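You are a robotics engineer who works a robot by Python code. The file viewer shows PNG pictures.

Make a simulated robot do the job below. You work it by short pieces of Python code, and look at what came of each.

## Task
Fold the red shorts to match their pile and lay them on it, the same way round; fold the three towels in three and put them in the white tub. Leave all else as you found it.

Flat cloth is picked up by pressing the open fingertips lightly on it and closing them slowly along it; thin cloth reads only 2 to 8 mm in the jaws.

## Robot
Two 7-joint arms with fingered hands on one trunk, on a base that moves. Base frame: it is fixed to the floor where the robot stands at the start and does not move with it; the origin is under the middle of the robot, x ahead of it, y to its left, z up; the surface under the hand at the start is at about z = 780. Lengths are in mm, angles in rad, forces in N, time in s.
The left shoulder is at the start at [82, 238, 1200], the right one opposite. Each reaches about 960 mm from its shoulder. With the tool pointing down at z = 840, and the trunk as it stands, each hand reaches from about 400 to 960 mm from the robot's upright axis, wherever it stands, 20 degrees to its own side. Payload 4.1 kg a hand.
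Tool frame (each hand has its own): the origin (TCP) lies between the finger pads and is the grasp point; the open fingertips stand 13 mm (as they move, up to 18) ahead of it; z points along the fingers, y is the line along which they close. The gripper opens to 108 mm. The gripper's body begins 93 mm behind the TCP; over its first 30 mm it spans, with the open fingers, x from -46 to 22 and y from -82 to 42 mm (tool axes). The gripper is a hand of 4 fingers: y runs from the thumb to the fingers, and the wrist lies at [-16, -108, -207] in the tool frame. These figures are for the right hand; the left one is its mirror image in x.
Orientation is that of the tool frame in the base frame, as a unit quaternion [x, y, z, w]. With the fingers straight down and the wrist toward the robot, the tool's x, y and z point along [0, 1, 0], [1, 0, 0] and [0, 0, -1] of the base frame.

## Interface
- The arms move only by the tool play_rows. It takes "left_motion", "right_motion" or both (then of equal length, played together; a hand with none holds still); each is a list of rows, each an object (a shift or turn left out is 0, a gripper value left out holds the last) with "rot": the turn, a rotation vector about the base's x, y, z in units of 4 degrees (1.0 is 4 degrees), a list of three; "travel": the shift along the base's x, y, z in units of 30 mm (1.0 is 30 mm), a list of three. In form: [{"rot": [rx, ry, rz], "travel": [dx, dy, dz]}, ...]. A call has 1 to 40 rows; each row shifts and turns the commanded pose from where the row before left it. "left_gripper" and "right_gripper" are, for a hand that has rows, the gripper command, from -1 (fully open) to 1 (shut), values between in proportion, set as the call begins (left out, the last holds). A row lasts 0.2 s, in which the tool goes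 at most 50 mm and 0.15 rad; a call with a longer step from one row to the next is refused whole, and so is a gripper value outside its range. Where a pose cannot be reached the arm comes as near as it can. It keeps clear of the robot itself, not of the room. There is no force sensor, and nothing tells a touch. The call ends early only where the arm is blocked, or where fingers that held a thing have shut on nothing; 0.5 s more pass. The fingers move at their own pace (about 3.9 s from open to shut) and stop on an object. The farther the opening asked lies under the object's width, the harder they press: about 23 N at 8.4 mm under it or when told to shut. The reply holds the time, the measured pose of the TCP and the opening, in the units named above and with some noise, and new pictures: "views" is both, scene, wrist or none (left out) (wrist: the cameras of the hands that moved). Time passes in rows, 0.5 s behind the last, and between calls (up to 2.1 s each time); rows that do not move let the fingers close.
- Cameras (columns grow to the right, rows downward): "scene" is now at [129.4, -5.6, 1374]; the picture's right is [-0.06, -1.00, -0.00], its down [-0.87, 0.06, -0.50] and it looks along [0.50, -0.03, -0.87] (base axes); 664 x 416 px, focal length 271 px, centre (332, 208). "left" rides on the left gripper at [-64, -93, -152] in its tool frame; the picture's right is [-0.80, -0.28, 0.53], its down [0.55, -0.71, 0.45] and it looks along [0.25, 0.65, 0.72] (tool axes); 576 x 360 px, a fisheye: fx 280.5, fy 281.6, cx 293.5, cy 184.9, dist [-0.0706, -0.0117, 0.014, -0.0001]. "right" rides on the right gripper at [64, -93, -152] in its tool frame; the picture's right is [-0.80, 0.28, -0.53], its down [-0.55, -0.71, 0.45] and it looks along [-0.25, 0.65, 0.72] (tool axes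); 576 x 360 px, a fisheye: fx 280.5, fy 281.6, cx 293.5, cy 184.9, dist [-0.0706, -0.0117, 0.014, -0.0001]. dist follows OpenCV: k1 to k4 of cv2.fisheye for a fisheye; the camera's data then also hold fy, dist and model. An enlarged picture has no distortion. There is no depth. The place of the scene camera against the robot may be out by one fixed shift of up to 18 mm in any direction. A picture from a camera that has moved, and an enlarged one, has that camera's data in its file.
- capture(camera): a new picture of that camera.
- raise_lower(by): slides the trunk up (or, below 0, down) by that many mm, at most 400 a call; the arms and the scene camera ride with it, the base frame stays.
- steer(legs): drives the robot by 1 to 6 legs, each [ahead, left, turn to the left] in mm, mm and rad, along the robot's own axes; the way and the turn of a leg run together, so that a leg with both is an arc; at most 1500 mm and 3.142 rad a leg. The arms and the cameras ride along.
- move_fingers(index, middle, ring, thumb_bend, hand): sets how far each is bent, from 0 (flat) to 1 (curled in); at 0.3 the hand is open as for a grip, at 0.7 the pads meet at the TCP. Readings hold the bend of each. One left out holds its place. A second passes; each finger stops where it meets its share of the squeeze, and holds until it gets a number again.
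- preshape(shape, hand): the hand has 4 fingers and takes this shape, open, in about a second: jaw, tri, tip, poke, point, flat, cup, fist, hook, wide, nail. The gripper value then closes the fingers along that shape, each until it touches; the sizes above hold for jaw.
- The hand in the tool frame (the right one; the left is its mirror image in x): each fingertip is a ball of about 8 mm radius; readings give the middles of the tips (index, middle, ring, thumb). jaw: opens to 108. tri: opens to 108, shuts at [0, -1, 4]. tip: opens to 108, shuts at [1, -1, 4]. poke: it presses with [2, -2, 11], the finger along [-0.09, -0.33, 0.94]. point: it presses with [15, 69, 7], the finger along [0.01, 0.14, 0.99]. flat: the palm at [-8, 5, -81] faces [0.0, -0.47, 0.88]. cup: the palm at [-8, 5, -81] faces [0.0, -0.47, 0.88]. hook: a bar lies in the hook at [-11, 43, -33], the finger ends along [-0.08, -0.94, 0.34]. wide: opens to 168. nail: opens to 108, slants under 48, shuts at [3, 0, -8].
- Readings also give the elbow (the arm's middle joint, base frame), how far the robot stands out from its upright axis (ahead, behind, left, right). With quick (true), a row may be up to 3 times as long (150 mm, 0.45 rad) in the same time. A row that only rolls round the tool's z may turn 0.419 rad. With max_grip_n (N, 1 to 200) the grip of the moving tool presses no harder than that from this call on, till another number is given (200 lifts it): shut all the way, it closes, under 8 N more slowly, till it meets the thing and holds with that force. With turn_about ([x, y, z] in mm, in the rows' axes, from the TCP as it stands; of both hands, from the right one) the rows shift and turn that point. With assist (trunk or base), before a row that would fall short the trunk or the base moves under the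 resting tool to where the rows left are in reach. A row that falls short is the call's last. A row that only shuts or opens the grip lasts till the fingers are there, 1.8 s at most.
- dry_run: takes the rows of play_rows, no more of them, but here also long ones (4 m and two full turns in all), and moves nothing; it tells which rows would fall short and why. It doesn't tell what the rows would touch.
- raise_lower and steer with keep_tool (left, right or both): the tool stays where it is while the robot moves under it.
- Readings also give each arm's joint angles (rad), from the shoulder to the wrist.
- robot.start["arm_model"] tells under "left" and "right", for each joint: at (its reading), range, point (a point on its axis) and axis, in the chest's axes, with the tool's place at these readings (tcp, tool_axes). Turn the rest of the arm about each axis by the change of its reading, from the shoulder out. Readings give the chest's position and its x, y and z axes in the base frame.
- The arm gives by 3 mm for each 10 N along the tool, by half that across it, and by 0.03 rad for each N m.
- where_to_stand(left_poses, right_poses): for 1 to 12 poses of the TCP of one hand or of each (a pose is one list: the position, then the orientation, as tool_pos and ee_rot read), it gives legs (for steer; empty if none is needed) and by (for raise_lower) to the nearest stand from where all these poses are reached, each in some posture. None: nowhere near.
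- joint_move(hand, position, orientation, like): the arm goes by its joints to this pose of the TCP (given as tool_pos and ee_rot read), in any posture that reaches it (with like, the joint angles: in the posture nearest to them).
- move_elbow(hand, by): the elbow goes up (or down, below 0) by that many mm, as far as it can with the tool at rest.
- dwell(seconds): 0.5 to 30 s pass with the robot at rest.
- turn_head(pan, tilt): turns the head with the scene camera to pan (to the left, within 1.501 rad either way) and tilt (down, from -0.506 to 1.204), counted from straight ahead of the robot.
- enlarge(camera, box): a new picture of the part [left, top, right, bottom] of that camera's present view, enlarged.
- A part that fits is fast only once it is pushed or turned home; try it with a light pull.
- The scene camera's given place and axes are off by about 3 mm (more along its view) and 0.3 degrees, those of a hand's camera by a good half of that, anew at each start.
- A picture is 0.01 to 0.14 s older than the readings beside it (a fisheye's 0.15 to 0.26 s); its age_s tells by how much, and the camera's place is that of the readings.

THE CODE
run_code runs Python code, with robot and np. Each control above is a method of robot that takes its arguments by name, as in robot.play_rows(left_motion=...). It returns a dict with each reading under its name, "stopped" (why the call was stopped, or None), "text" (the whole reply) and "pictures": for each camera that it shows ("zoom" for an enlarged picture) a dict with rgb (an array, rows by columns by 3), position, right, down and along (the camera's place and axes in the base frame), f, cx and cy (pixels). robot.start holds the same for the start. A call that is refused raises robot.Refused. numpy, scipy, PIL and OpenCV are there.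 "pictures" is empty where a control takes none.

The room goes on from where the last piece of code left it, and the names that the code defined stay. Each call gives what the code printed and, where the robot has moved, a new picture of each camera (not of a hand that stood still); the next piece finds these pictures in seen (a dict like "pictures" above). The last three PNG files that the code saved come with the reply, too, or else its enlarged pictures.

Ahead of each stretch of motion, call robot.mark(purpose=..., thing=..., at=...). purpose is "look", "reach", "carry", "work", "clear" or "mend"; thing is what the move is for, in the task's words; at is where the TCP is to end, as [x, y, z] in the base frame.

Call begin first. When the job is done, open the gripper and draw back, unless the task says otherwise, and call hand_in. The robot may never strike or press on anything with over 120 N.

Request:
begin()

```text
The code runs in /workdir/runs/start0.
time: 0.0
left_tool_pos: [536.0, 170.7, 930.2]
left_ee_rot: [0.707, 0.707, -0.001, -0.001]
left_grip_width: 107.6
left_shape: jaw
left_bend: [0.3, 0.3, 0.3, 0.3]
left_fingertips: [[-8.6, 60.8, 3.8], [9.8, 61.6, 4.6], [28.2, 61.9, 0.3], [6.9, -61.9, 1.6]]
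left_joint angles: [0.602, 0.747, -0.749, 2.405, 0.447, -1.824, 1.185]
left_elbow: [302.0, 460.0, 977.0]
right_tool_pos: [463.7, -360.2, 898.2]
right_ee_rot: [0.707, 0.707, 0.0, 0.0]
right_grip_width: 108.0
right_shape: jaw
right_bend: [0.3, 0.3, 0.3, 0.3]
right_fingertips: [[9.2, 60.5, 4.0], [-9.8, 61.6, 4.2], [-27.7, 62.6, -0.2], [-6.8, -61.2, 2.8]]
right_joint angles: [-0.002, 0.719, -0.044, 2.499, 0.524, -1.676, 0.583]
right_elbow: [101.0, -490.0, 907.0]
trunk travel left (down, up): [-703.0, 237.0]
robot x, y, heading: [-1.2, -3.0, -0.002]
stands out: [620.0, 290.0, 540.0, 570.0]
chest position: [3.3, -0.6, 1196.0]
chest axes: [[1.0, 0.0, -0.0028], [0.0, 1.0, 0.0005], [0.0028, -0.0005, 1.0]]
head pan, tilt: [-0.065, 1.047]
at 0 s; pictures: scene, right, left
```

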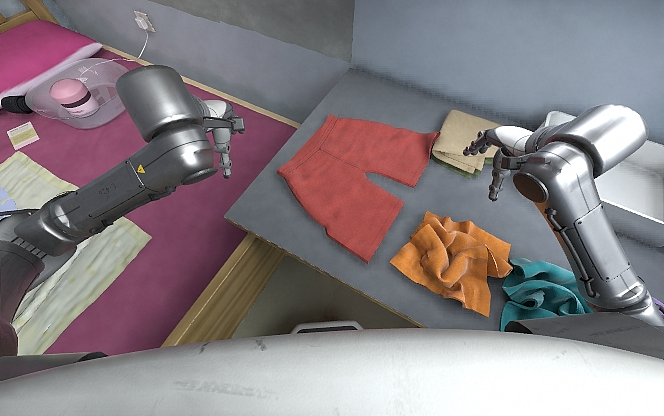

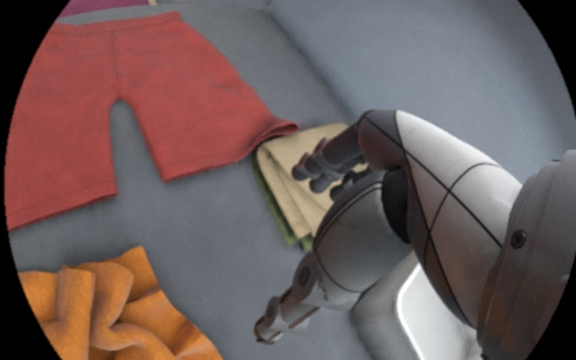

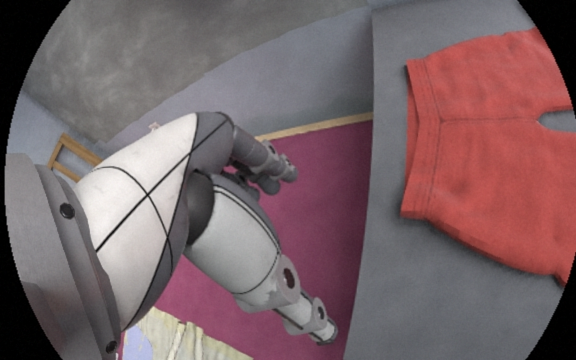

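```python
import json
from PIL import Image
print(robot.start.keys())
for k,v in robot.start['pictures'].items():
    print(k,{a:(b if a!='rgb' else b.shape) for a,b in v.items()})
print(robot.start['arm_model'])
r=robot.enlarge(camera='scene',box=[400,80,560,200])
Image.fromarray(r['pictures']['zoom']['rgb']).save('z1.png')
print({a:(b if a!='rgb' else b.shape) for a,b in r['pictures']['zoom'].items()})
r=robot.enlarge(camera='scene',box=[260,90,520,290])
Image.fromarray(r['pictures']['zoom']['rgb']).save('z2.png')
r=robot.enlarge(camera='right',box=[220,90,400,270])
Image.fromarray(r['pictures']['zoom']['rgb']).save('z3.png')
```

```text
dict_keys(['stopped', 'text', 'time', 'left_tool_pos', 'left_ee_rot', 'left_grip_width', 'left_shape', 'left_bend', 'left_fingertips', 'left_joint angles', 'left_elbow', 'right_tool_pos', 'right_ee_rot', 'right_grip_width', 'right_shape', 'right_bend', 'right_fingertips', 'right_joint angles', 'right_elbow', 'trunk travel left (down, up)', 'robot x, y, heading', 'stands out', 'chest position', 'chest axes', 'head pan, tilt', 'pictures', 'arm_model'])
scene {'position': array([ 129.4,   -5.6, 1374. ]), 'right': array([-6.460e-02, -9.979e-01, -3.000e-04]), 'down': array([-0.8653,  0.0561, -0.498 ]), 'along': array([ 0.497 , -0.0319, -0.8672]), 'f': 270.6, 'cx': 332.0, 'cy': 208.0, 'age_s': 0.042, 'rgb': (416, 664, 3)}
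right {'position': array([ 370.3, -295.9, 1049.9]), 'right': array([ 0.2814, -0.7985,  0.5321]), 'down': array([-0.7067, -0.5476, -0.448 ]), 'along': array([ 0.649 , -0.2499, -0.7185]), 'f': 280.5, 'cx': 293.5, 'cy': 184.9, 'fy': 281.6, 'dist': array([-0.0706, -0.0117,  0.014 , -0.0001]), 'model': 'fisheye', 'age_s': 0.213, 'rgb': (360, 576, 3)}
left {'position': array([ 443.3,  106.9, 1081.8]), 'right': array([-0.2849, -0.7968, -0.5328]), 'down': array([-0.7047,  0.5509, -0.4471]), 'along': array([ 0.6497,  0.2481, -0.7185]), 'f': 280.5, 'cx': 293.5, 'cy': 184.9, 'fy': 281.6, 'dist': array([-0.0706, -0.0117,  0.014 , -0.0001]), 'model': 'fisheye', 'age_s': 0.193, 'rgb': (360, 576, 3)}
{'left': {'at': [0.60196, 0.74787, -0.74962, 2.40559, 0.44663, -1.82422, 1.18525], 'range': [[-1.15192, 2.96706], [-0.40143, 2.56563], [-2.56563, 2.56563], [0.03491, 2.51327], [-2.86234, 2.86234], [-2.00713, 2.00713], [-3.00197, 3.00197]], 'point': [[66.7, 166.2, 0.4], [79.0, 238.7, 4.1], [137.8, 311.4, -62.6], [299.3, 460.9, -218.8], [342.7, 364.7, -187.1], [421.7, 187.8, -56.2], [455.0, 187.8, -100.0]], 'axis': [[0.0008, -0.9555, -0.2951], [0.8228, -0.1671, 0.5433], [-0.512, -0.6329, 0.5807], [-0.3799, -0.4395, -0.8139], [-0.1377, 0.897, -0.4201], [-0.7377, -0.3759, -0.5608], [-0.6053, 0.0003, 0.796]], 'slides': [False, False, False, False, False, False, False], 'tcp': [530.8, 171.6, -262.7], 'tool_axes': [[0.0003, 1.0, -0.0002], [1.0, -0.0002, 0.0044], [0.0044, -0.0002, -1.0]]}, 'right': {'at': [-0.00192, 0.71908, -0.04416, 2.49931, 0.52377, -1.67499, 0.58224], 'range': [[-1.15192, 2.96706], [-0.40143, 2.56563], [-2.56563, 2.56563], [0.03491, 2.51327], [-2.86234, 2.86234], [-2.00713, 2.00713], [-3.00197, 3.00197]], 'point': [[66.7, -165.1, 0.6], [66.6, -238.7, 0.6], [66.7, -314.4, -85.8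], [98.3, -490.0, -288.3], [186.7, -443.8, -241.3], [349.5, -375.4, -88.2], [382.8, -375.4, -131.9]], 'axis': [[-0.0008, -0.9552, 0.296], [-1.0, 0.0005, -0.001], [0.0004, -0.659, -0.7522], [0.043, -0.7514, 0.6584], [0.5981, 0.5472, 0.5855], [0.4375, -0.8351, 0.3336], [0.6056, -0.0006, -0.7957]], 'slides': [False, False, False, False, False, False, False], 'tcp': [458.7, -359.3, -294.6], 'tool_axes': [[0.0002, 1.0, -0.0006], [1.0, -0.0002, 0.0048], [0.0048, -0.0006, -1.0]]}}
{'position': array([ 129.4,   -5.6, 1374. ]), 'right': array([-6.460e-02, -9.979e-01, -3.000e-04]), 'down': array([-0.8653,  0.0561, -0.498 ]), 'along': array([ 0.497 , -0.0319, -0.8672]), 'f': 938.1, 'cx': -181.1, 'cy': 443.7, 'age_s': 0.042, 'rgb': (416, 664, 3)}
at 0 s; pictures: z1.png, z2.png, z3.png
```

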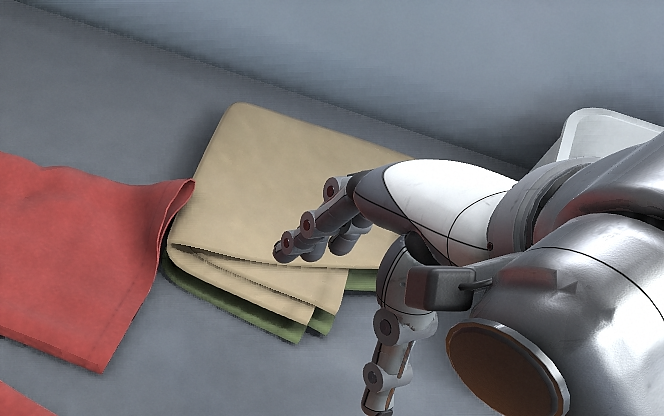

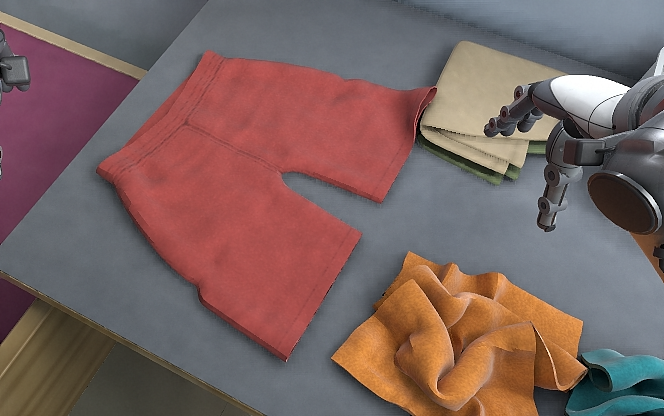

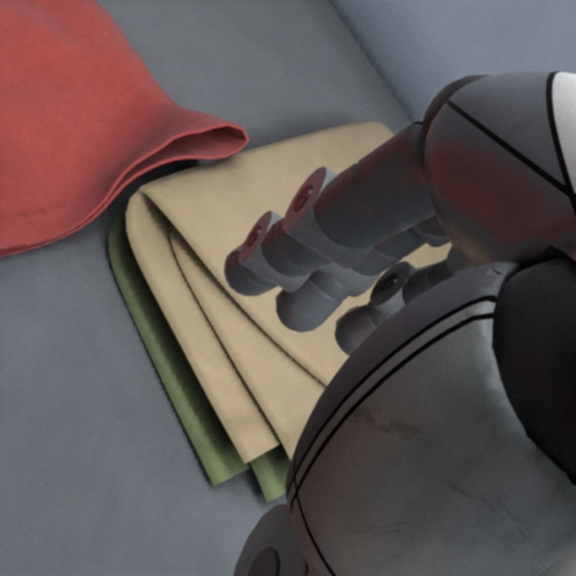

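```python
robot.mark(purpose='look',thing='the towels and the white tub',at=[463.7,-360.2,898.2])
r=robot.turn_head(pan=-0.75,tilt=0.95)
print(r['text'])
```

```text
time: 1.5
left_tool_pos: [536.0, 170.3, 930.4]
left_ee_rot: [0.707, 0.707, 0.0, -0.001]
left_grip_width: 107.6
left_shape: jaw
left_bend: [0.3, 0.3, 0.3, 0.3]
left_fingertips: [[-8.6, 60.8, 3.8], [9.8, 61.6, 4.6], [28.2, 61.9, 0.3], [6.9, -61.9, 1.6]]
left_joint angles: [0.604, 0.747, -0.75, 2.405, 0.449, -1.826, 1.185]
left_elbow: [303.0, 460.0, 977.0]
right_tool_pos: [463.7, -360.6, 898.2]
right_ee_rot: [0.707, 0.707, -0.001, -0.001]
right_grip_width: 108.0
right_shape: jaw
right_bend: [0.3, 0.3, 0.3, 0.3]
right_fingertips: [[9.2, 60.5, 4.0], [-9.8, 61.6, 4.2], [-27.7, 62.6, -0.2], [-6.8, -61.2, 2.8]]
right_joint angles: [-0.002, 0.719, -0.042, 2.499, 0.525, -1.676, 0.583]
right_elbow: [101.0, -491.0, 907.0]
trunk travel left (down, up): [-703.0, 237.0]
robot x, y, heading: [-1.2, -3.0, -0.002]
stands out: [620.0, 290.0, 540.0, 570.0]
chest position: [3.3, -0.6, 1196.0]
chest axes: [[1.0, 0.0, -0.0028], [0.0, 1.0, 0.0005], [0.0028, -0.0005, 1.0]]
head pan, tilt: [-0.75, 0.948]
at 1 s; pictures: scene
```

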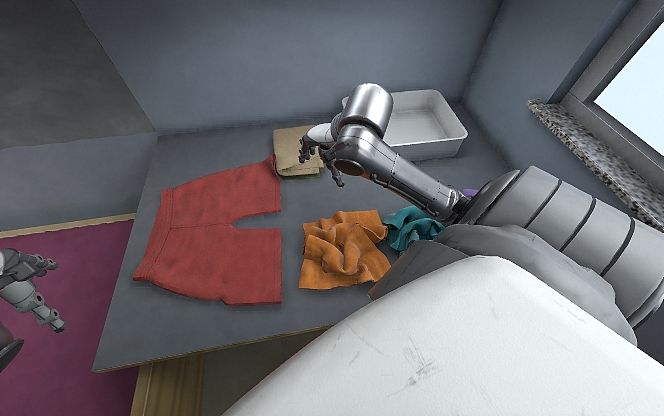

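```python
import cv2
from scipy.spatial.transform import Rotation as Rot
def ray(c,u,v):
    if c.get('model')=='fisheye':
        K=np.array([[c['f'],0,c['cx']],[0,c['fy'],c['cy']],[0,0,1.]])
        p=cv2.fisheye.undistortPoints(np.array([[[u,v]]],float),K,np.array(c['dist'],float))[0,0]
        x,y=p
    else:
        x=(u-c['cx'])/c['f']; y=(v-c['cy'])/c['f']
    d=np.array(c['right'])*x+np.array(c['down'])*y+np.array(c['along'])
    return np.array(c['position']),d/np.linalg.norm(d)
def hit(c,u,v,z=780):
    o,d=ray(c,u,v); return o+d*(z-o[2])/d[2]
def proj(c,P):
    P=np.asarray(P,float); q=P-np.array(c['position'])
    x=q@np.array(c['right']); y=q@np.array(c['down']); z=q@np.array(c['along'])
    if c.get('model')=='fisheye':
        r=np.hypot(x,y); th=np.arctan2(r,z); k=c['dist']
        td=th*(1+k[0]*th**2+k[1]*th**4+k[2]*th**6+k[3]*th**8)
        s=td/np.maximum(r,1e-9)
        u=c['f']*x*s+c['cx']; v=c['fy']*y*s+c['cy']
        bad=th>1.25
    else:
        bad=z<1e-3; z=np.maximum(z,1e-3)
        u=c['f']*x/z+c['cx']; v=c['f']*y/z+c['cy']
    u=np.where(bad,-1e4,u); v=np.where(bad,-1e4,v)
    return np.stack([u,v],-1)
def tri(obs):
    A=np.zeros((3,3)); b=np.zeros(3); R=[]
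    for c,u,v in obs:
        o,d=ray(c,u,v); M=np.eye(3)-np.outer(d,d); A+=M; b+=M@o; R.append((o,M))
    p=np.linalg.solve(A,b)
    return p,[float(np.linalg.norm(M@(p-o))) for o,M in R]
S0=robot.start['pictures']; S1=r['pictures']['scene']
for nm,c,pts in [('s0',S0['scene'],[(224,217),(351,68),(421,327),(277,171),(329,115),(368,263),(403,202),(415,187)]),('s1',S1,[(92,371),(158,136),(461,98),(330,325),(132,277),(163,190),(281,303),(281,229),(281,211)])]:
    for p in pts: print(nm,p,hit(c,*p).round())
print(tri([(S0['scene'],368,263),(S1,281,303),]))
print(tri([(S0['scene'],403,202),(S1,281,229),(S0['right'],117,194)]))
print(tri([(S0['scene'],415,187),(S1,281,211),(S0['right'],165,181)]))
print(tri([(S0['scene'],277,171),(S1,132,277),(S0['left'],401,214)]))
```

```text
s0 (224, 217) [461. 242. 780.]
s0 (351, 68) [1046. -133.  780.]
s0 (421, 327) [ 181. -189.  780.]
s0 (277, 171) [597. 116. 780.]
s0 (329, 115) [808. -40. 780.]
s0 (368, 263) [ 321. -100.  780.]
s0 (403, 202) [ 476. -210.  780.]
s0 (415, 187) [ 520. -251.  780.]
s1 (92, 371) [461. 244. 780.]
s1 (158, 136) [1046. -127.  780.]
s1 (461, 98) [  470. -1072.   780.]
s1 (330, 325) [ 212. -144.  780.]
s1 (132, 277) [600. 120. 780.]
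s1 (163, 190) [805. -41. 780.]
s1 (281, 303) [318. -96. 780.]
s1 (281, 229) [ 470. -210.  780.]
s1 (281, 211) [ 515. -244.  780.]
(array([310.09847105, -94.73444731, 808.57238138]), [1.704873608216632, 1.7048736082168103])
(array([ 474.02870138, -212.43268158,  773.25422132]), [4.922531970697811, 1.0018909163709067, 4.795341290878236])
(array([ 519.24005803, -249.62046244,  774.77946361]), [4.136224685162951, 3.8672520305599476, 3.1267407899384874])
(array([556.77537559, 103.82259222, 833.12268031]), [2.0046475246748017, 0.48757798400975133, 1.7710988976190394])
at 1 s; pictures: none, as the robot has not moved
```

```python
TH=-0.566
EX=np.array([np.cos(TH),np.sin(TH),0]); EY=np.array([-np.sin(TH),np.cos(TH),0]); EZ=np.array([0,0,1.])
RT=np.stack([EX,EY,EZ],1)
def B(p): return RT@np.asarray(p,float)
def T(p): return RT.T@np.asarray(p,float)
def ortho(c,xr=(200,1000),yr=(-750,500),z=780,s=1.0,grid=100,name=None,marks=()):
    # picture: up = +x table, left = +y table
    xs=np.arange(xr[1],xr[0],-1/s); ys=np.arange(yr[1],yr[0],-1/s)
    X,Y=np.meshgrid(xs,ys,indexing='ij')
    P=X[...,None]*EX+Y[...,None]*EY+z*EZ
    uv=proj(c,P).astype(np.float32)
    im=cv2.remap(np.ascontiguousarray(c['rgb']),uv[...,0]-0.5,uv[...,1]-0.5,cv2.INTER_CUBIC)
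    if grid:
        ov=im.copy()
        for x in range(int(np.ceil(xr[0]/grid))*grid,int(xr[1])+1,grid):
            v=int(round((xr[1]-x)*s)); cv2.line(ov,(0,v),(im.shape[1],v),(255,255,255),1)
        for y in range(int(np.ceil(yr[0]/grid))*grid,int(yr[1])+1,grid):
            u=int(round((yr[1]-y)*s)); cv2.line(ov,(u,0),(u,im.shape[0]),(255,255,255),1)
        im=cv2.addWeighted(ov,0.25,im,0.75,0)
        for x in range(int(np.ceil(xr[0]/grid))*grid,int(xr[1])+1,grid):
            v=int(round((xr[1]-x)*s)); cv2.putText(im,str(x),(2,v-2),cv2.FONT_HERSHEY_SIMPLEX,0.42,(255,255,0),1,cv2.LINE_AA)
        for y in range(int(np.ceil(yr[0]/grid))*grid,int(yr[1])+1,grid):
            u=int(round((yr[1]-y)*s)); cv2.putText(im,str(y),(u+2,12),cv2.FONT_HERSHEY_SIMPLEX,0.42,(0,255,255),1,cv2.LINE_AA)
    for m in marks:
        cv2.circle(im,(int(round((yr[1]-m[1])*s)),int(round((xr[1]-m[0])*s))),4,(0,255,0),1,cv2.LINE_AA)
    if name: Image.fromarray(im).save(name)
    return im
ortho(S1,name='o1.png',s=0.9)
ortho(S0['scene'],name='o0.png',s=0.9)
z=robot.enlarge(camera='scene',box=[265,110,365,190])['pictures']['zoom']; Zpile=z
Image.fromarray(z['rgb']).save('z1.png')
```

```text
at 1 s; pictures: o1.png, o0.png, z1.png
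```

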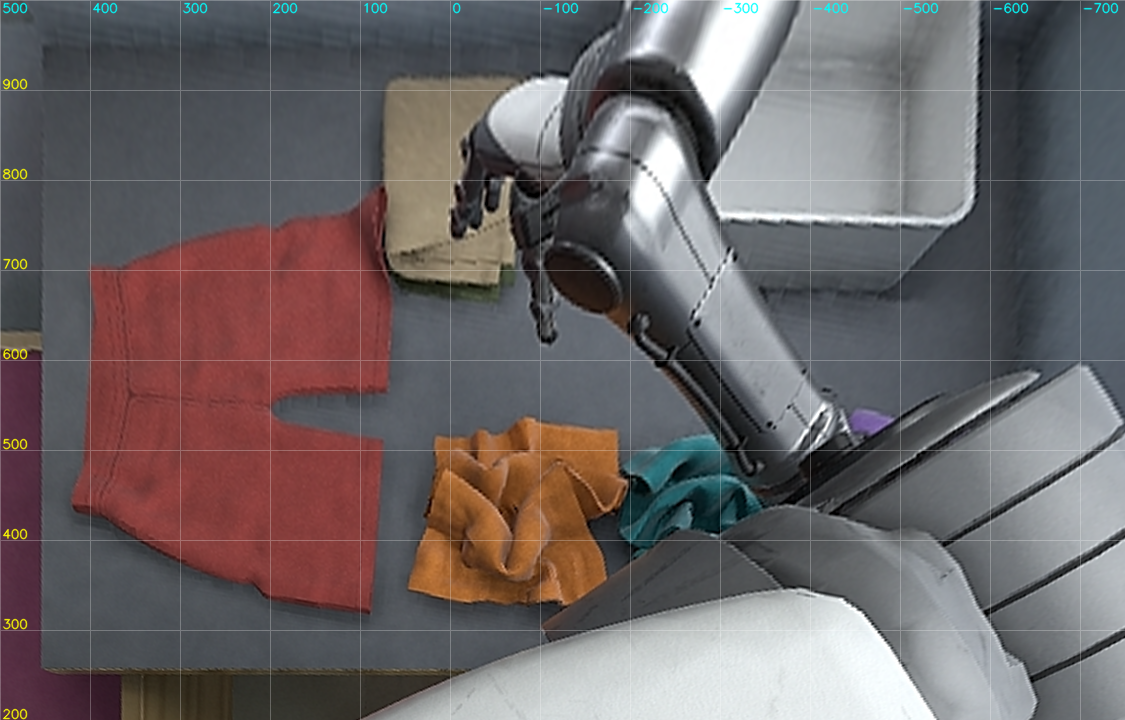

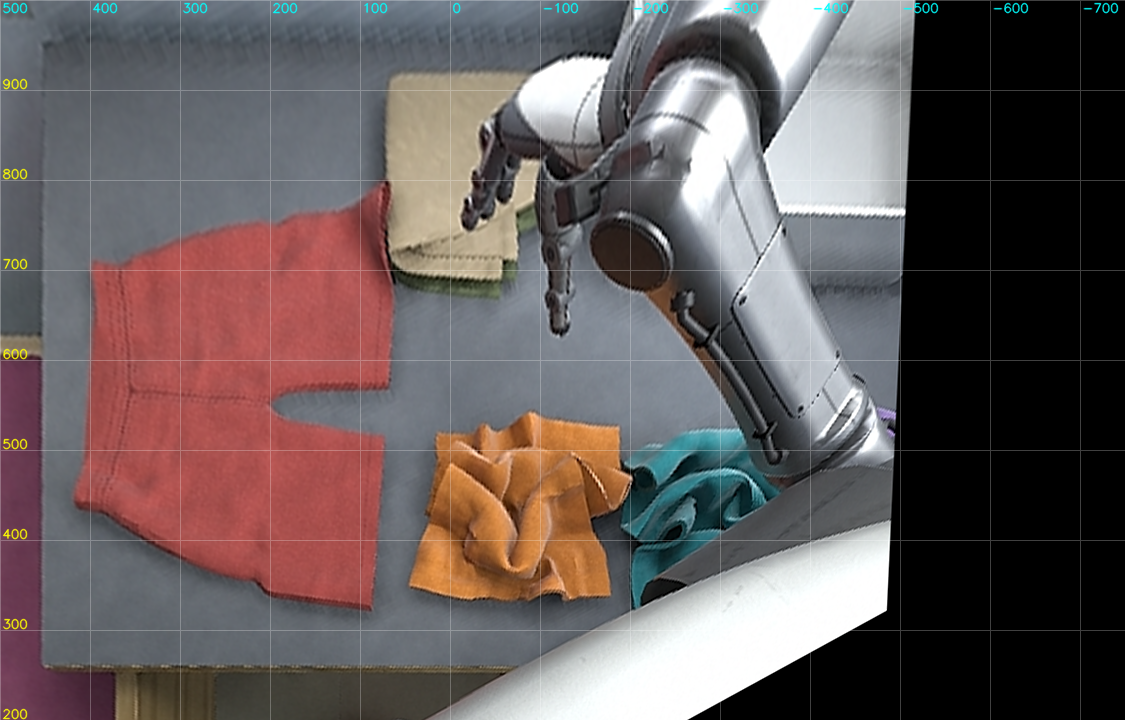

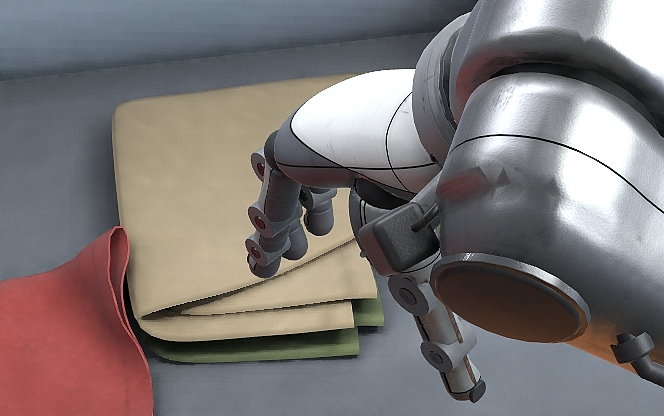

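```python
ST={}
def upd(r):
    for k,v in r.items():
        if k not in('pictures','text'): ST[k]=v
    return r
upd(r)
def leg_to(xt,yt,head=TH):
    x,y,h=ST['robot x, y, heading']
    g=B([xt,yt,0])[:2]-np.array([x,y])
    c,s=np.cos(h),np.sin(h); d=np.array([c*g[0]+s*g[1],-s*g[0]+c*g[1]])
    w=head-h
    if abs(w)>1e-3:
        V=np.array([[np.sin(w)/w,-(1-np.cos(w))/w],[(1-np.cos(w))/w,np.sin(w)/w]])
        d=np.linalg.solve(V,d)
    return [float(d[0]),float(d[1]),float(w)]
def brief():
    x,y,h=ST['robot x, y, heading']
    print('t',ST['time'],'stopped',ST['stopped'],'base(T)',T([x,y,0])[:2].round(),'head',round(h-TH,3),'chest z',ST['chest position'][2])
    for s in('left','right'):
        print(s,'T',T(ST[s+'_tool_pos']).round(1),'w',ST[s+'_grip_width'],'elbow',T(ST[s+'_elbow']).round(),'q',ST[s+'_joint angles'])
leg=leg_to(-90,100); print(leg)
robot.mark(purpose='reach',thing='the red shorts',at=B([446,270,930]).tolist())
r=upd(robot.steer(legs=[leg])); brief(); print(ST['stands out'])
S2=r['pictures']['scene']
Image.fromarray(S2['rgb']).save('s2.png')
```

```text
[-59.08603237685459, 125.97412792884717, -0.564]
t 3.8 stopped None base(T) [-88. 102.] head -0.002 chest z 1196.1
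left T [444.8 273.3 930.5] w 107.6 elbow [211. 563. 977.] q [0.602, 0.747, -0.749, 2.407, 0.449, -1.826, 1.185]
right T [ 372.7 -257.8  898.5] w 108.0 elbow [  10. -388.  907.] q [-0.002, 0.719, -0.042, 2.499, 0.525, -1.676, 0.583]
[620.0, 290.0, 540.0, 570.0]
at 4 s; pictures: scene, right, left, s2.png
```

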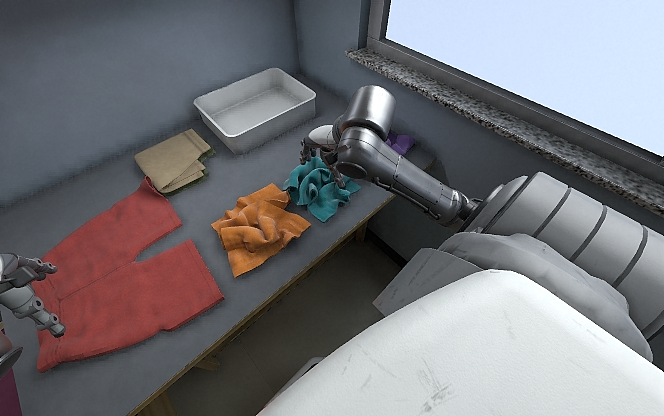

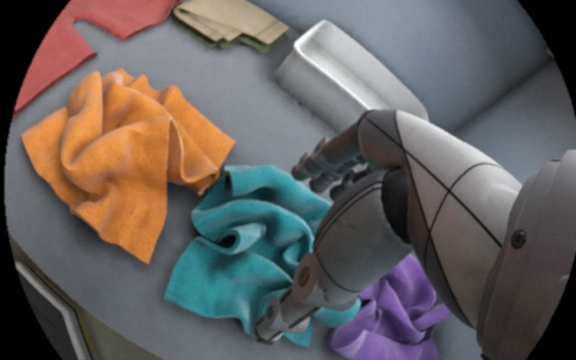

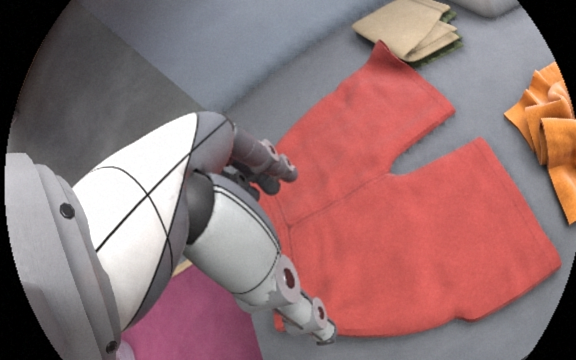

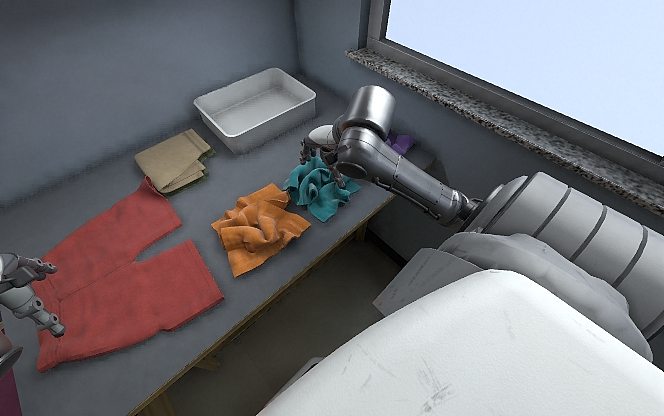

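```python
def zoom(cam,box,name=None):
    z=robot.enlarge(camera=cam,box=[int(b) for b in box])['pictures']['zoom']
    if name: Image.fromarray(z['rgb']).save(name)
    return z
R2=seen['right']; L2=seen['left']
Zp2=zoom('scene',[120,120,235,200],'z1.png')
ZpL=zoom('left',[345,0,475,80],'z2.png')
ZpR=zoom('right',[165,0,295,70],'z3.png')
```

```text
at 4 s; pictures: z1.png, z2.png, z3.png
```

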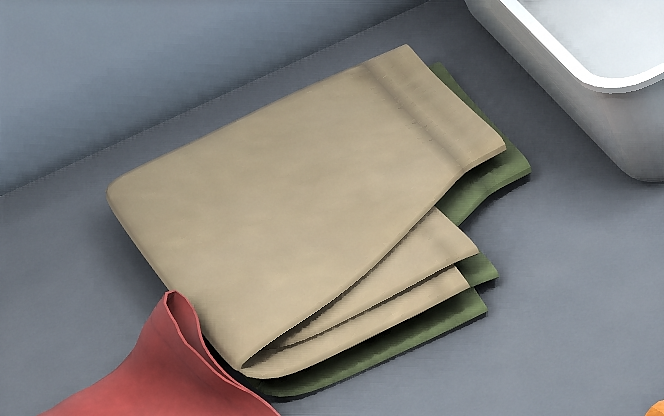

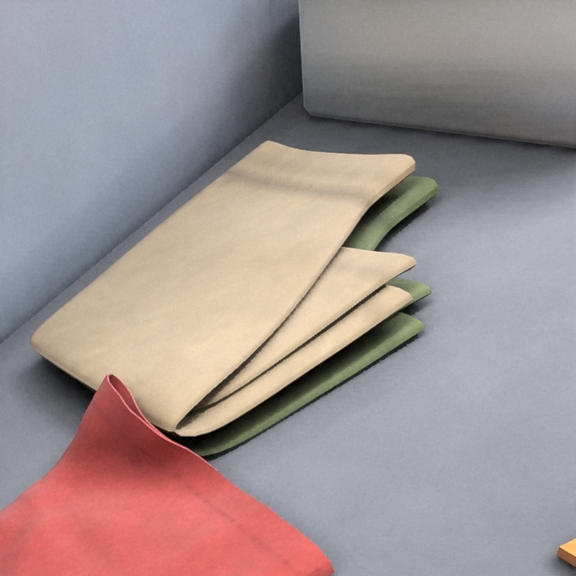

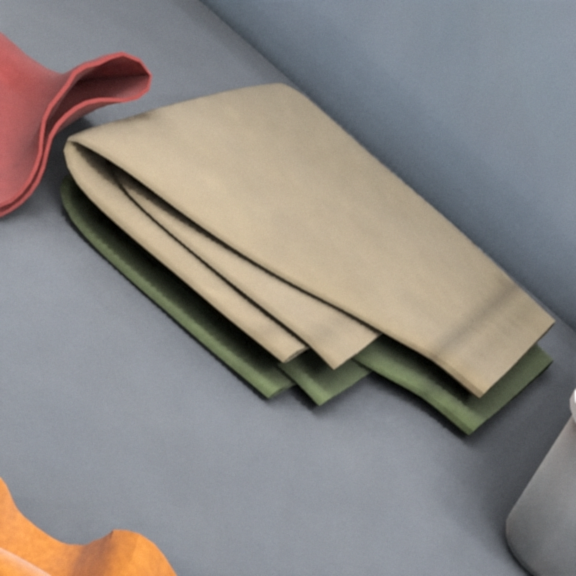

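```python
def tp(nm,obs):
    p,e=tri(obs); print(nm,T(p).round(1),np.round(e,1)); return T(p)
tp('tan waist far',[(Zp2,407,45),(ZpL,268,141),(ZpR,554,321)])
tp('tan waist near',[(Zp2,505,146),(ZpL,414,160),(ZpR,482,395)])
tp('tan hem1',[(Zp2,479,251),(ZpL,415,262),(ZpR,334,367)])
tp('tan hem2',[(Zp2,470,286),(ZpL,412,298),(ZpR,283,361)])
tp('green hem2',[(Zp2,487,312),(ZpL,423,326),(ZpR,269,398)])
tp('green waist near',[(Zp2,530,171),(ZpL,437,184),(ZpR,469,433)])
tp('tan fold near',[(Zp2,241,370),(ZpL,176,431),(ZpR,67,143)])
tp('tan fold far',[(Zp2,108,190),(ZpL,32,340),(ZpR,285,84)])
tp('red tip',[(Zp2,170,291),(ZpL,110,375),(ZpR,150,78)])
tp('sill end',[(S1,527,103),(S2,345,53)])
tp('tub near-right rim',[(S1,466,135),(S2,315,95)])
tp('tub far-right rim',[(S1,436,91),(S2,277,68)])
tp('shorts near hem outer',[(S0['scene'],368,263),(S1,281,303),(S2,224,298),(L2,560,265)])
tp('shorts near hem inner',[(S0['scene'],403,202),(S1,281,229),(S2,191,239),(L2,484,138),(S0['right'],117,194)])
tp('shorts far hem inner',[(S0['scene'],415,187),(S1,281,211),(S2,182,224),(L2,454,113),(S0['right'],165,181)])
tp('orange c',[(S0['scene'],390,262),(S1,299,288),(S2,235,278),(R2,21,134)])
tp('table corner',[(S0['scene'],224,217),(S1,92,371)])
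ortho(Zp2,xr=(620,960),yr=(-260,140),z=810,s=2,grid=50,name='o1.png')
Zt=zoom('scene',[180,55,330,165],'z1.png')
Zw=zoom('scene',[200,120,450,290],'z2.png')
```

```text
tan waist far [ 867.6 -125.5  811.8] [8.8 3.8 6.3]
tan waist near [ 747.  -125.6  808.9] [8.6 3.2 5.9]
tan hem1 [681.6 -72.3 806.2] [7.7 3.3 5.4]
tan hem2 [664.2 -56.4 803.1] [7.8 3.5 5.4]
green hem2 [657.7 -57.5 787.8] [9.  3.9 5.9]
green waist near [ 736.  -130.3  794.1] [8.8 3.4 6. ]
tan fold near [685.6  60.5 808.1] [8.2 4.6 4.6]
tan fold far [868.3  60.1 810.3] [9.6 4.9 6.4]
red tip [743.9  63.6 825.4] [9.6 5.4 5.1]
sill end [ 655.8 -603.5  967.8] [0.4 0.4]
tub near-right rim [ 692.2 -501.4  849.4] [1.1 1.1]
tub far-right rim [ 954.  -526.4  833.9] [1.6 1.6]
shorts near hem outer [315.   86.6 801.9] [1.7 1.9 5.1 5.7]
shorts near hem inner [503.3  70.5 791.4] [ 7.4  3.5  6.  10.3  9.1]
shorts far hem inner [565.2  66.8 784. ] [3.9 3.9 6.4 5.6 5.9]
orange c [346.9  47.3 780.8] [3.7 1.3 3.  0.2]
table corner [252.7 433.7 807.4] [0.3 0.3]
at 4 s; pictures: o1.png, z1.png, z2.png
```

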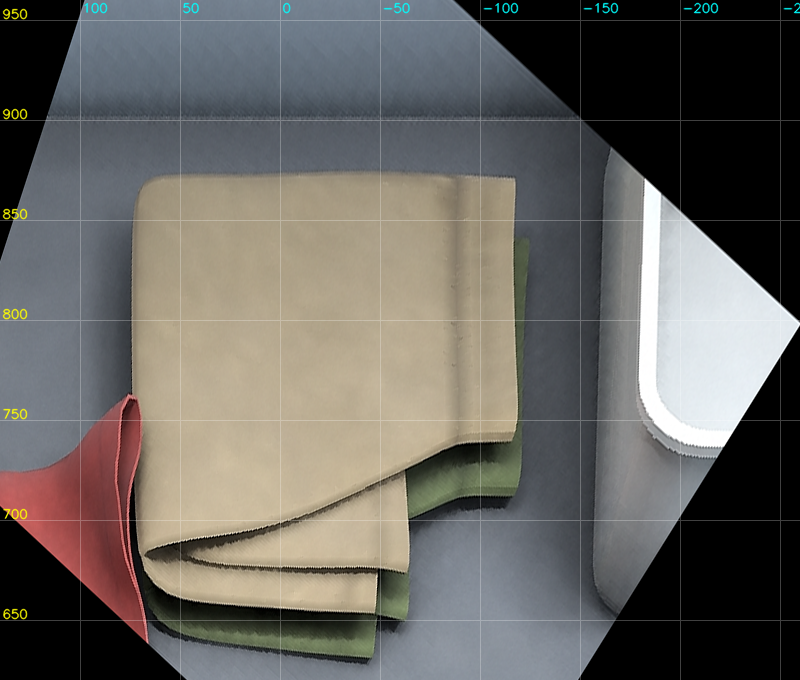

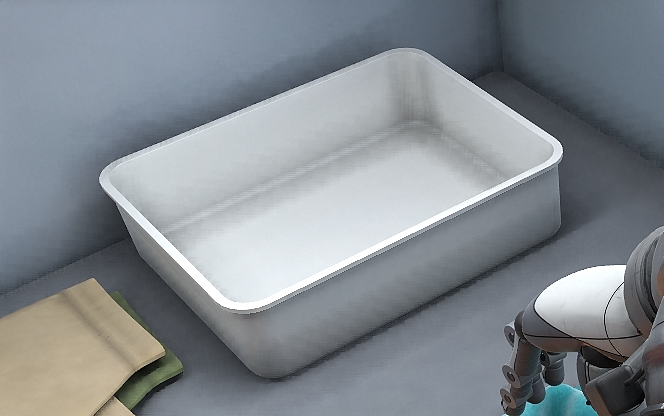

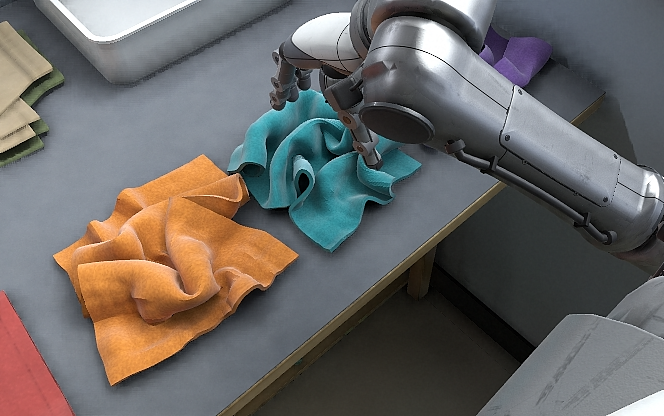

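```python
robot.mark(purpose='look',thing='the red shorts',at=ST['left_tool_pos'])
r=upd(robot.turn_head(pan=0.0,tilt=0.9)); S3=r['pictures']['scene']; brief()
def Rq(q): return Rot.from_quat(q).as_matrix()
def tips(s): return np.array(ST[s+'_tool_pos'])+np.array(ST[s+'_fingertips'])@Rq(ST[s+'_ee_rot']).T
for s in('left','right'):
    uv=proj(S3,tips(s)); print(s,uv.round(1))
    c=uv.mean(0)
    z=zoom('scene',[c[0]-55,c[1]-40,c[0]+55,c[1]+40])
    im=z['rgb'].copy()
    for p in proj(z,tips(s)): cv2.circle(im,(int(p[0]),int(p[1])),3,(0,255,0),1)
    print(proj(z,tips(s)).round())
    Image.fromarray(im).save(s+'_h.png')
    globals()['Zh_'+s]=z; globals()['tips_'+s]=tips(s)
Image.fromarray(S3['rgb']).resize((1328,832),Image.LANCZOS).save('s3.png')
```

```text
t 5.3 stopped None base(T) [-88. 102.] head -0.002 chest z 1196.1
left T [445.  273.4 930.3] w 107.6 elbow [211. 563. 977.] q [0.602, 0.747, -0.749, 2.407, 0.449, -1.826, 1.185]
right T [ 373.  -257.9  898.2] w 108.0 elbow [  10. -388.  907.] q [-0.002, 0.719, -0.042, 2.499, 0.525, -1.676, 0.583]
left [[263.4 176.5]
 [255.8 176.5]
 [247.6 175.2]
 [246.6 217.7]]
[[386. 159.]
 [346. 159.]
 [304. 152.]
 [299. 373.]]
right [[484.1 208.7]
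 [492.1 208.4]
 [500.6 206.9]
 [513.3 255.7]]
[[265. 155.]
 [306. 153.]
 [351. 145.]
 [417. 399.]]
at 5 s; pictures: scene, left_h.png, right_h.png, s3.png
```

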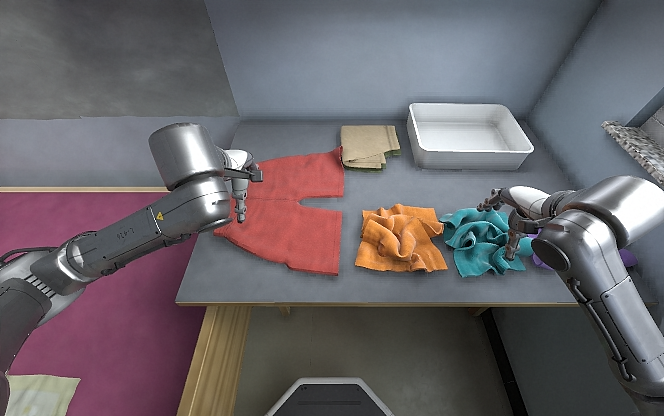

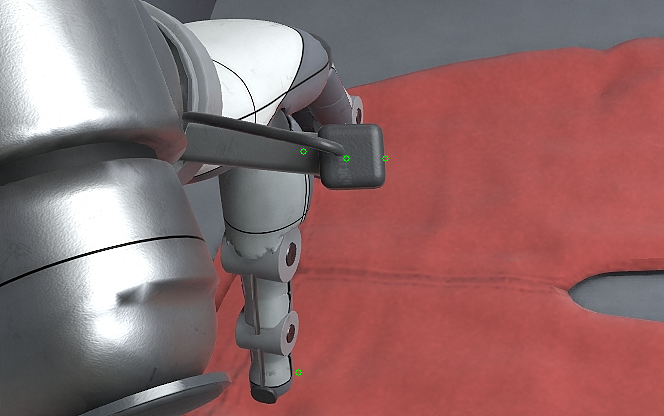

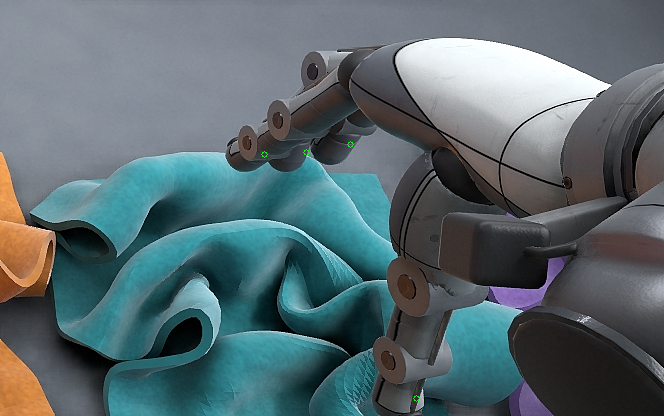

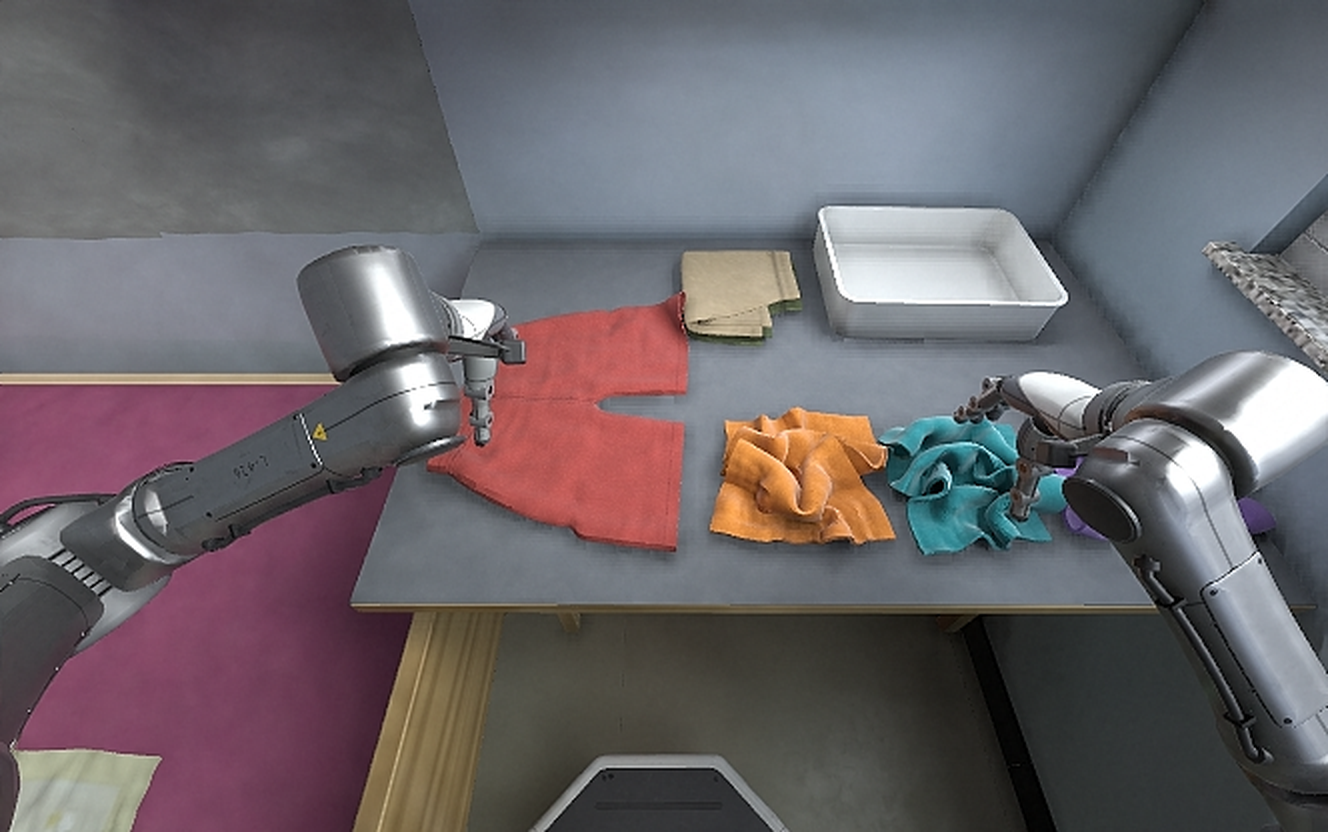

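```python
from scipy.optimize import least_squares
def shifted(c,d):
    c=dict(c); c['position']=np.array(c['position'])+d; return c
ties=[[(Zp2,407,45),(ZpL,268,141),(ZpR,554,321)],[(Zp2,505,146),(ZpL,414,160),(ZpR,482,395)],[(Zp2,479,251),(ZpL,415,262),(ZpR,334,367)],
[(Zp2,470,286),(ZpL,412,298),(ZpR,283,361)],[(Zp2,487,312),(ZpL,423,326),(ZpR,269,398)],[(Zp2,530,171),(ZpL,437,184),(ZpR,469,433)],[(Zp2,241,370),(ZpL,176,431),(ZpR,67,143)]]
known=[(Zh_left,270,385,tips_left[3]),(Zh_right,243,153,tips_right[0]),(Zh_right,286,157,tips_right[1]),(Zh_right,332,149,tips_right[2])]
def res(d):
    out=[]
    for t in ties:
        o=[(shifted(t[0][0],d),)+t[0][1:]]+t[1:]
        out+=list(np.array(tri(o)[1])*0.5)
    for c,u,v,P in known:
        o,dd=ray(shifted(c,d),u,v); e=(P-o)-dd*((P-o)@dd); out+=list(e)
    return np.array(out)
s=least_squares(res,np.zeros(3)); print(T(s.x),s.x,np.abs(s.fun).round(1)); DS=s.x
for t in ties:
    print(T(tri([(shifted(t[0][0],DS),)+t[0][1:]]+t[1:])[0]).round(1),T(tri(t[1:])[0]).round(1))
Zs=zoom('scene',[205,135,365,285],'z1.png')
Zs2=zoom('scene',[305,130,385,190],'z2.png')
```

```text
[  3.8215984  -11.59136728  -1.42309728] [ -2.99035752 -11.83309645  -1.42309728] [1.  1.2 1.3 0.9 0.2 0.8 0.4 0.7 0.9 0.4 0.7 0.9 1.  0.4 1.1 1.1 0.3 0.8
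 0.4 0.6 0.6 2.2 0.1 1.8 1.9 1.2 1.8 0.1 0.4 0.4 0.5 0.7 0.6]
[ 869.2 -129.8  811.4] [ 869.3 -130.9  811.2]
[ 748.3 -129.9  808.6] [ 749.1 -131.   808.6]
[682.3 -76.5 806.2] [682.6 -77.  806.3]
[664.7 -60.7 803.2] [664.9 -61.2 803.3]
[658.3 -61.7 787.9] [658.9 -62.8 788.1]
[ 737.3 -134.6  793.7] [ 738.3 -135.9  793.8]
[685.5  56.1 808.6] [685.4  55.6 808.6]
at 5 s; pictures: z1.png, z2.png
```

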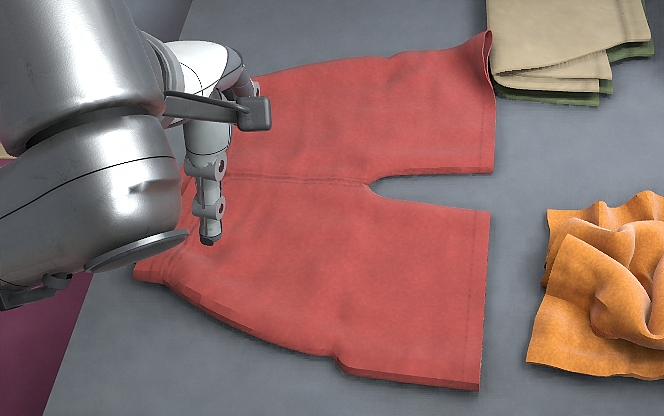

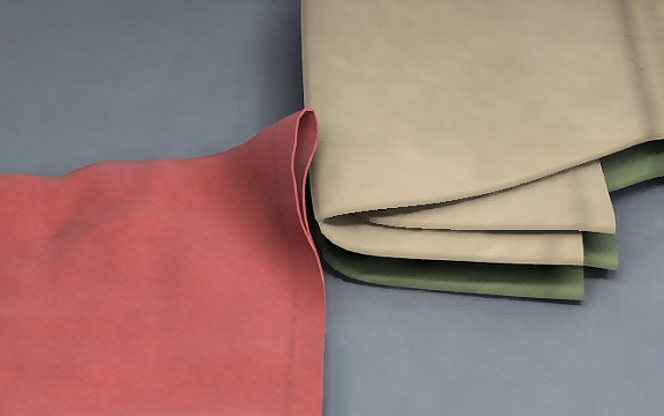

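```python
DR=T(DS)
def fx(c): return shifted(c,DS)
S0c=shifted(S0['scene'],DR); S1c=shifted(S1,DR); Zsc=fx(Zs); Zs2c=fx(Zs2)
def zoom(cam,box,name=None):
    z=robot.enlarge(camera=cam,box=[int(b) for b in box])['pictures']['zoom']
    if name: Image.fromarray(z['rgb']).save(name)
    return fx(z) if cam=='scene' else z
a=ortho(S1c,xr=(280,820),yr=(0,460),z=783,s=1.5,grid=50)
b=ortho(Zsc,xr=(280,820),yr=(0,460),z=783,s=1.5,grid=50)
Image.fromarray(np.hstack([a,b])).save('o1.png')
ZL=zoom('left',[370,80,576,330],'z1.png')
ZR=zoom('right',[0,0,200,170],'z2.png')
```

```text
at 5 s; pictures: o1.png, z1.png, z2.png
```

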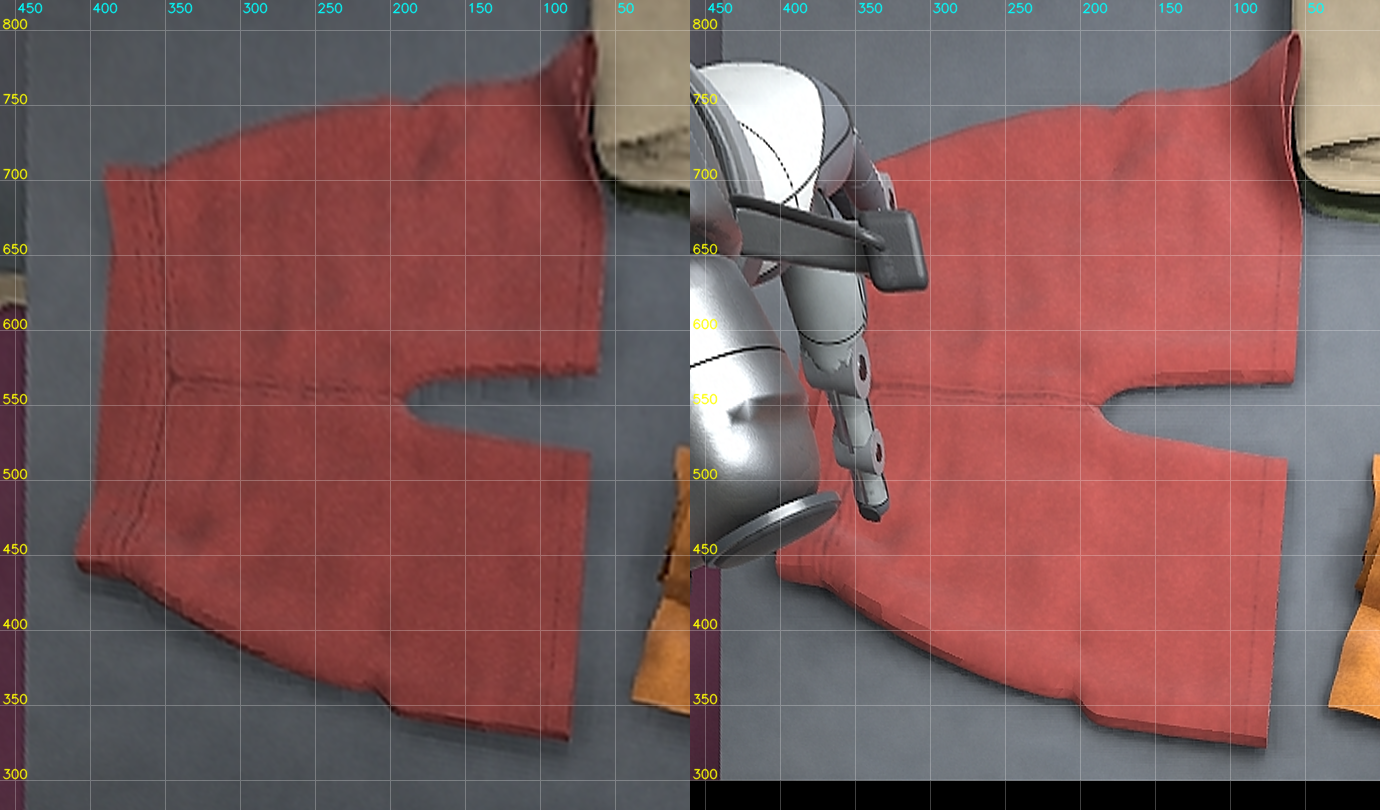

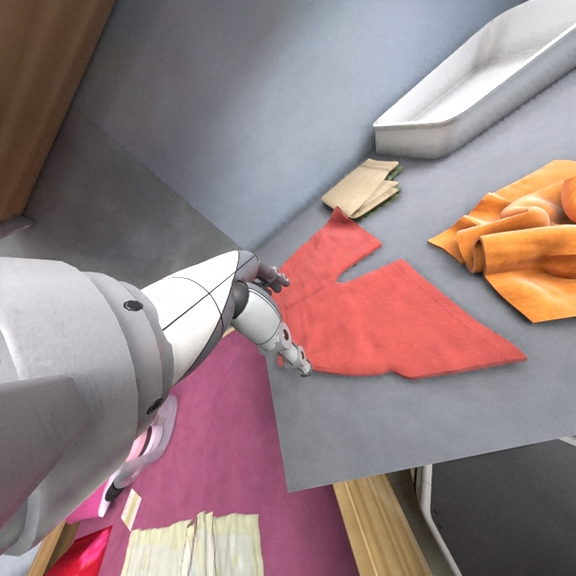

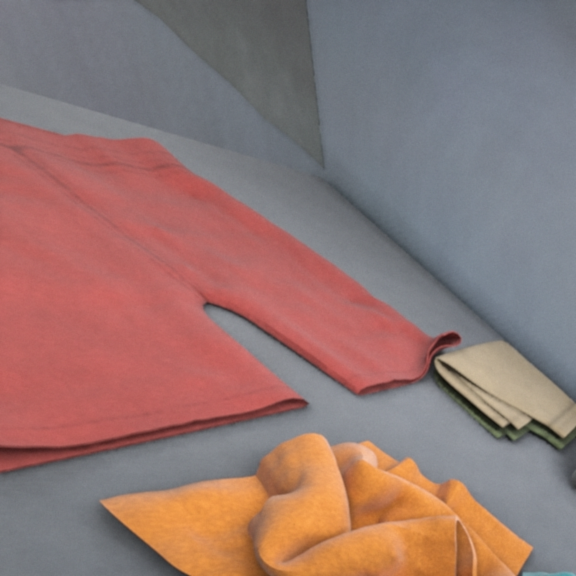

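```python
tp('near hem inner top',[(Zsc,490,212),(ZR,303,399),(ZL,402,260)])
tp('far hem inner bottom',[(Zsc,493,174),(ZR,359,393),(ZL,382,246)])
tp('crotch',[(Zsc,368,186),(ZR,203,306),(ZL,337,281)])
tp('orange corner',[(Zsc,525,362),(ZR,100,501),(ZL,535,322)])
tp('red tip',[(Zs2c,308,110),(ZR,456,334),(ZL,337,207)])
tp('far waist corner',[(S1c,163,190),(ZR,148,139),(S0['left'],406,62),(S0['right'],179,12)])
tp('table corner',[(fx(S3),176,302),(ZL,287,492),(S0c,224,217)])
for p in [(116,0),(76,108),(22,220)]:
    o,d=ray(ZL,*p); print(T(o).round(),T(d).round(3))
Zw=zoom('left',[0,0,300,200],'z1.png')
```

```text
near hem inner top [503.2  63.1 793.8] [1.8 1.7 3.5]
far hem inner bottom [561.8  58.7 786.6] [0.9 3.2 2.7]
crotch [542.5 186.8 786.5] [1.9 3.3 1.6]
orange corner [343.9  36.6 791.3] [0.7 0.3 0.9]
red tip [737.3  60.8 829.1] [2.7 1.1 3.5]
far waist corner [686.8 375.8 800.6] [2.5 6.  3.1 5. ]
table corner [263.4 437.3 787.6] [4.5 2.1 3.5]
[ 352.  209. 1082.] [0.939 0.032 0.342]
[ 352.  209. 1082.] [0.889 0.334 0.313]
[ 352.  209. 1082.] [0.69  0.68  0.247]
at 5 s; pictures: z1.png
```

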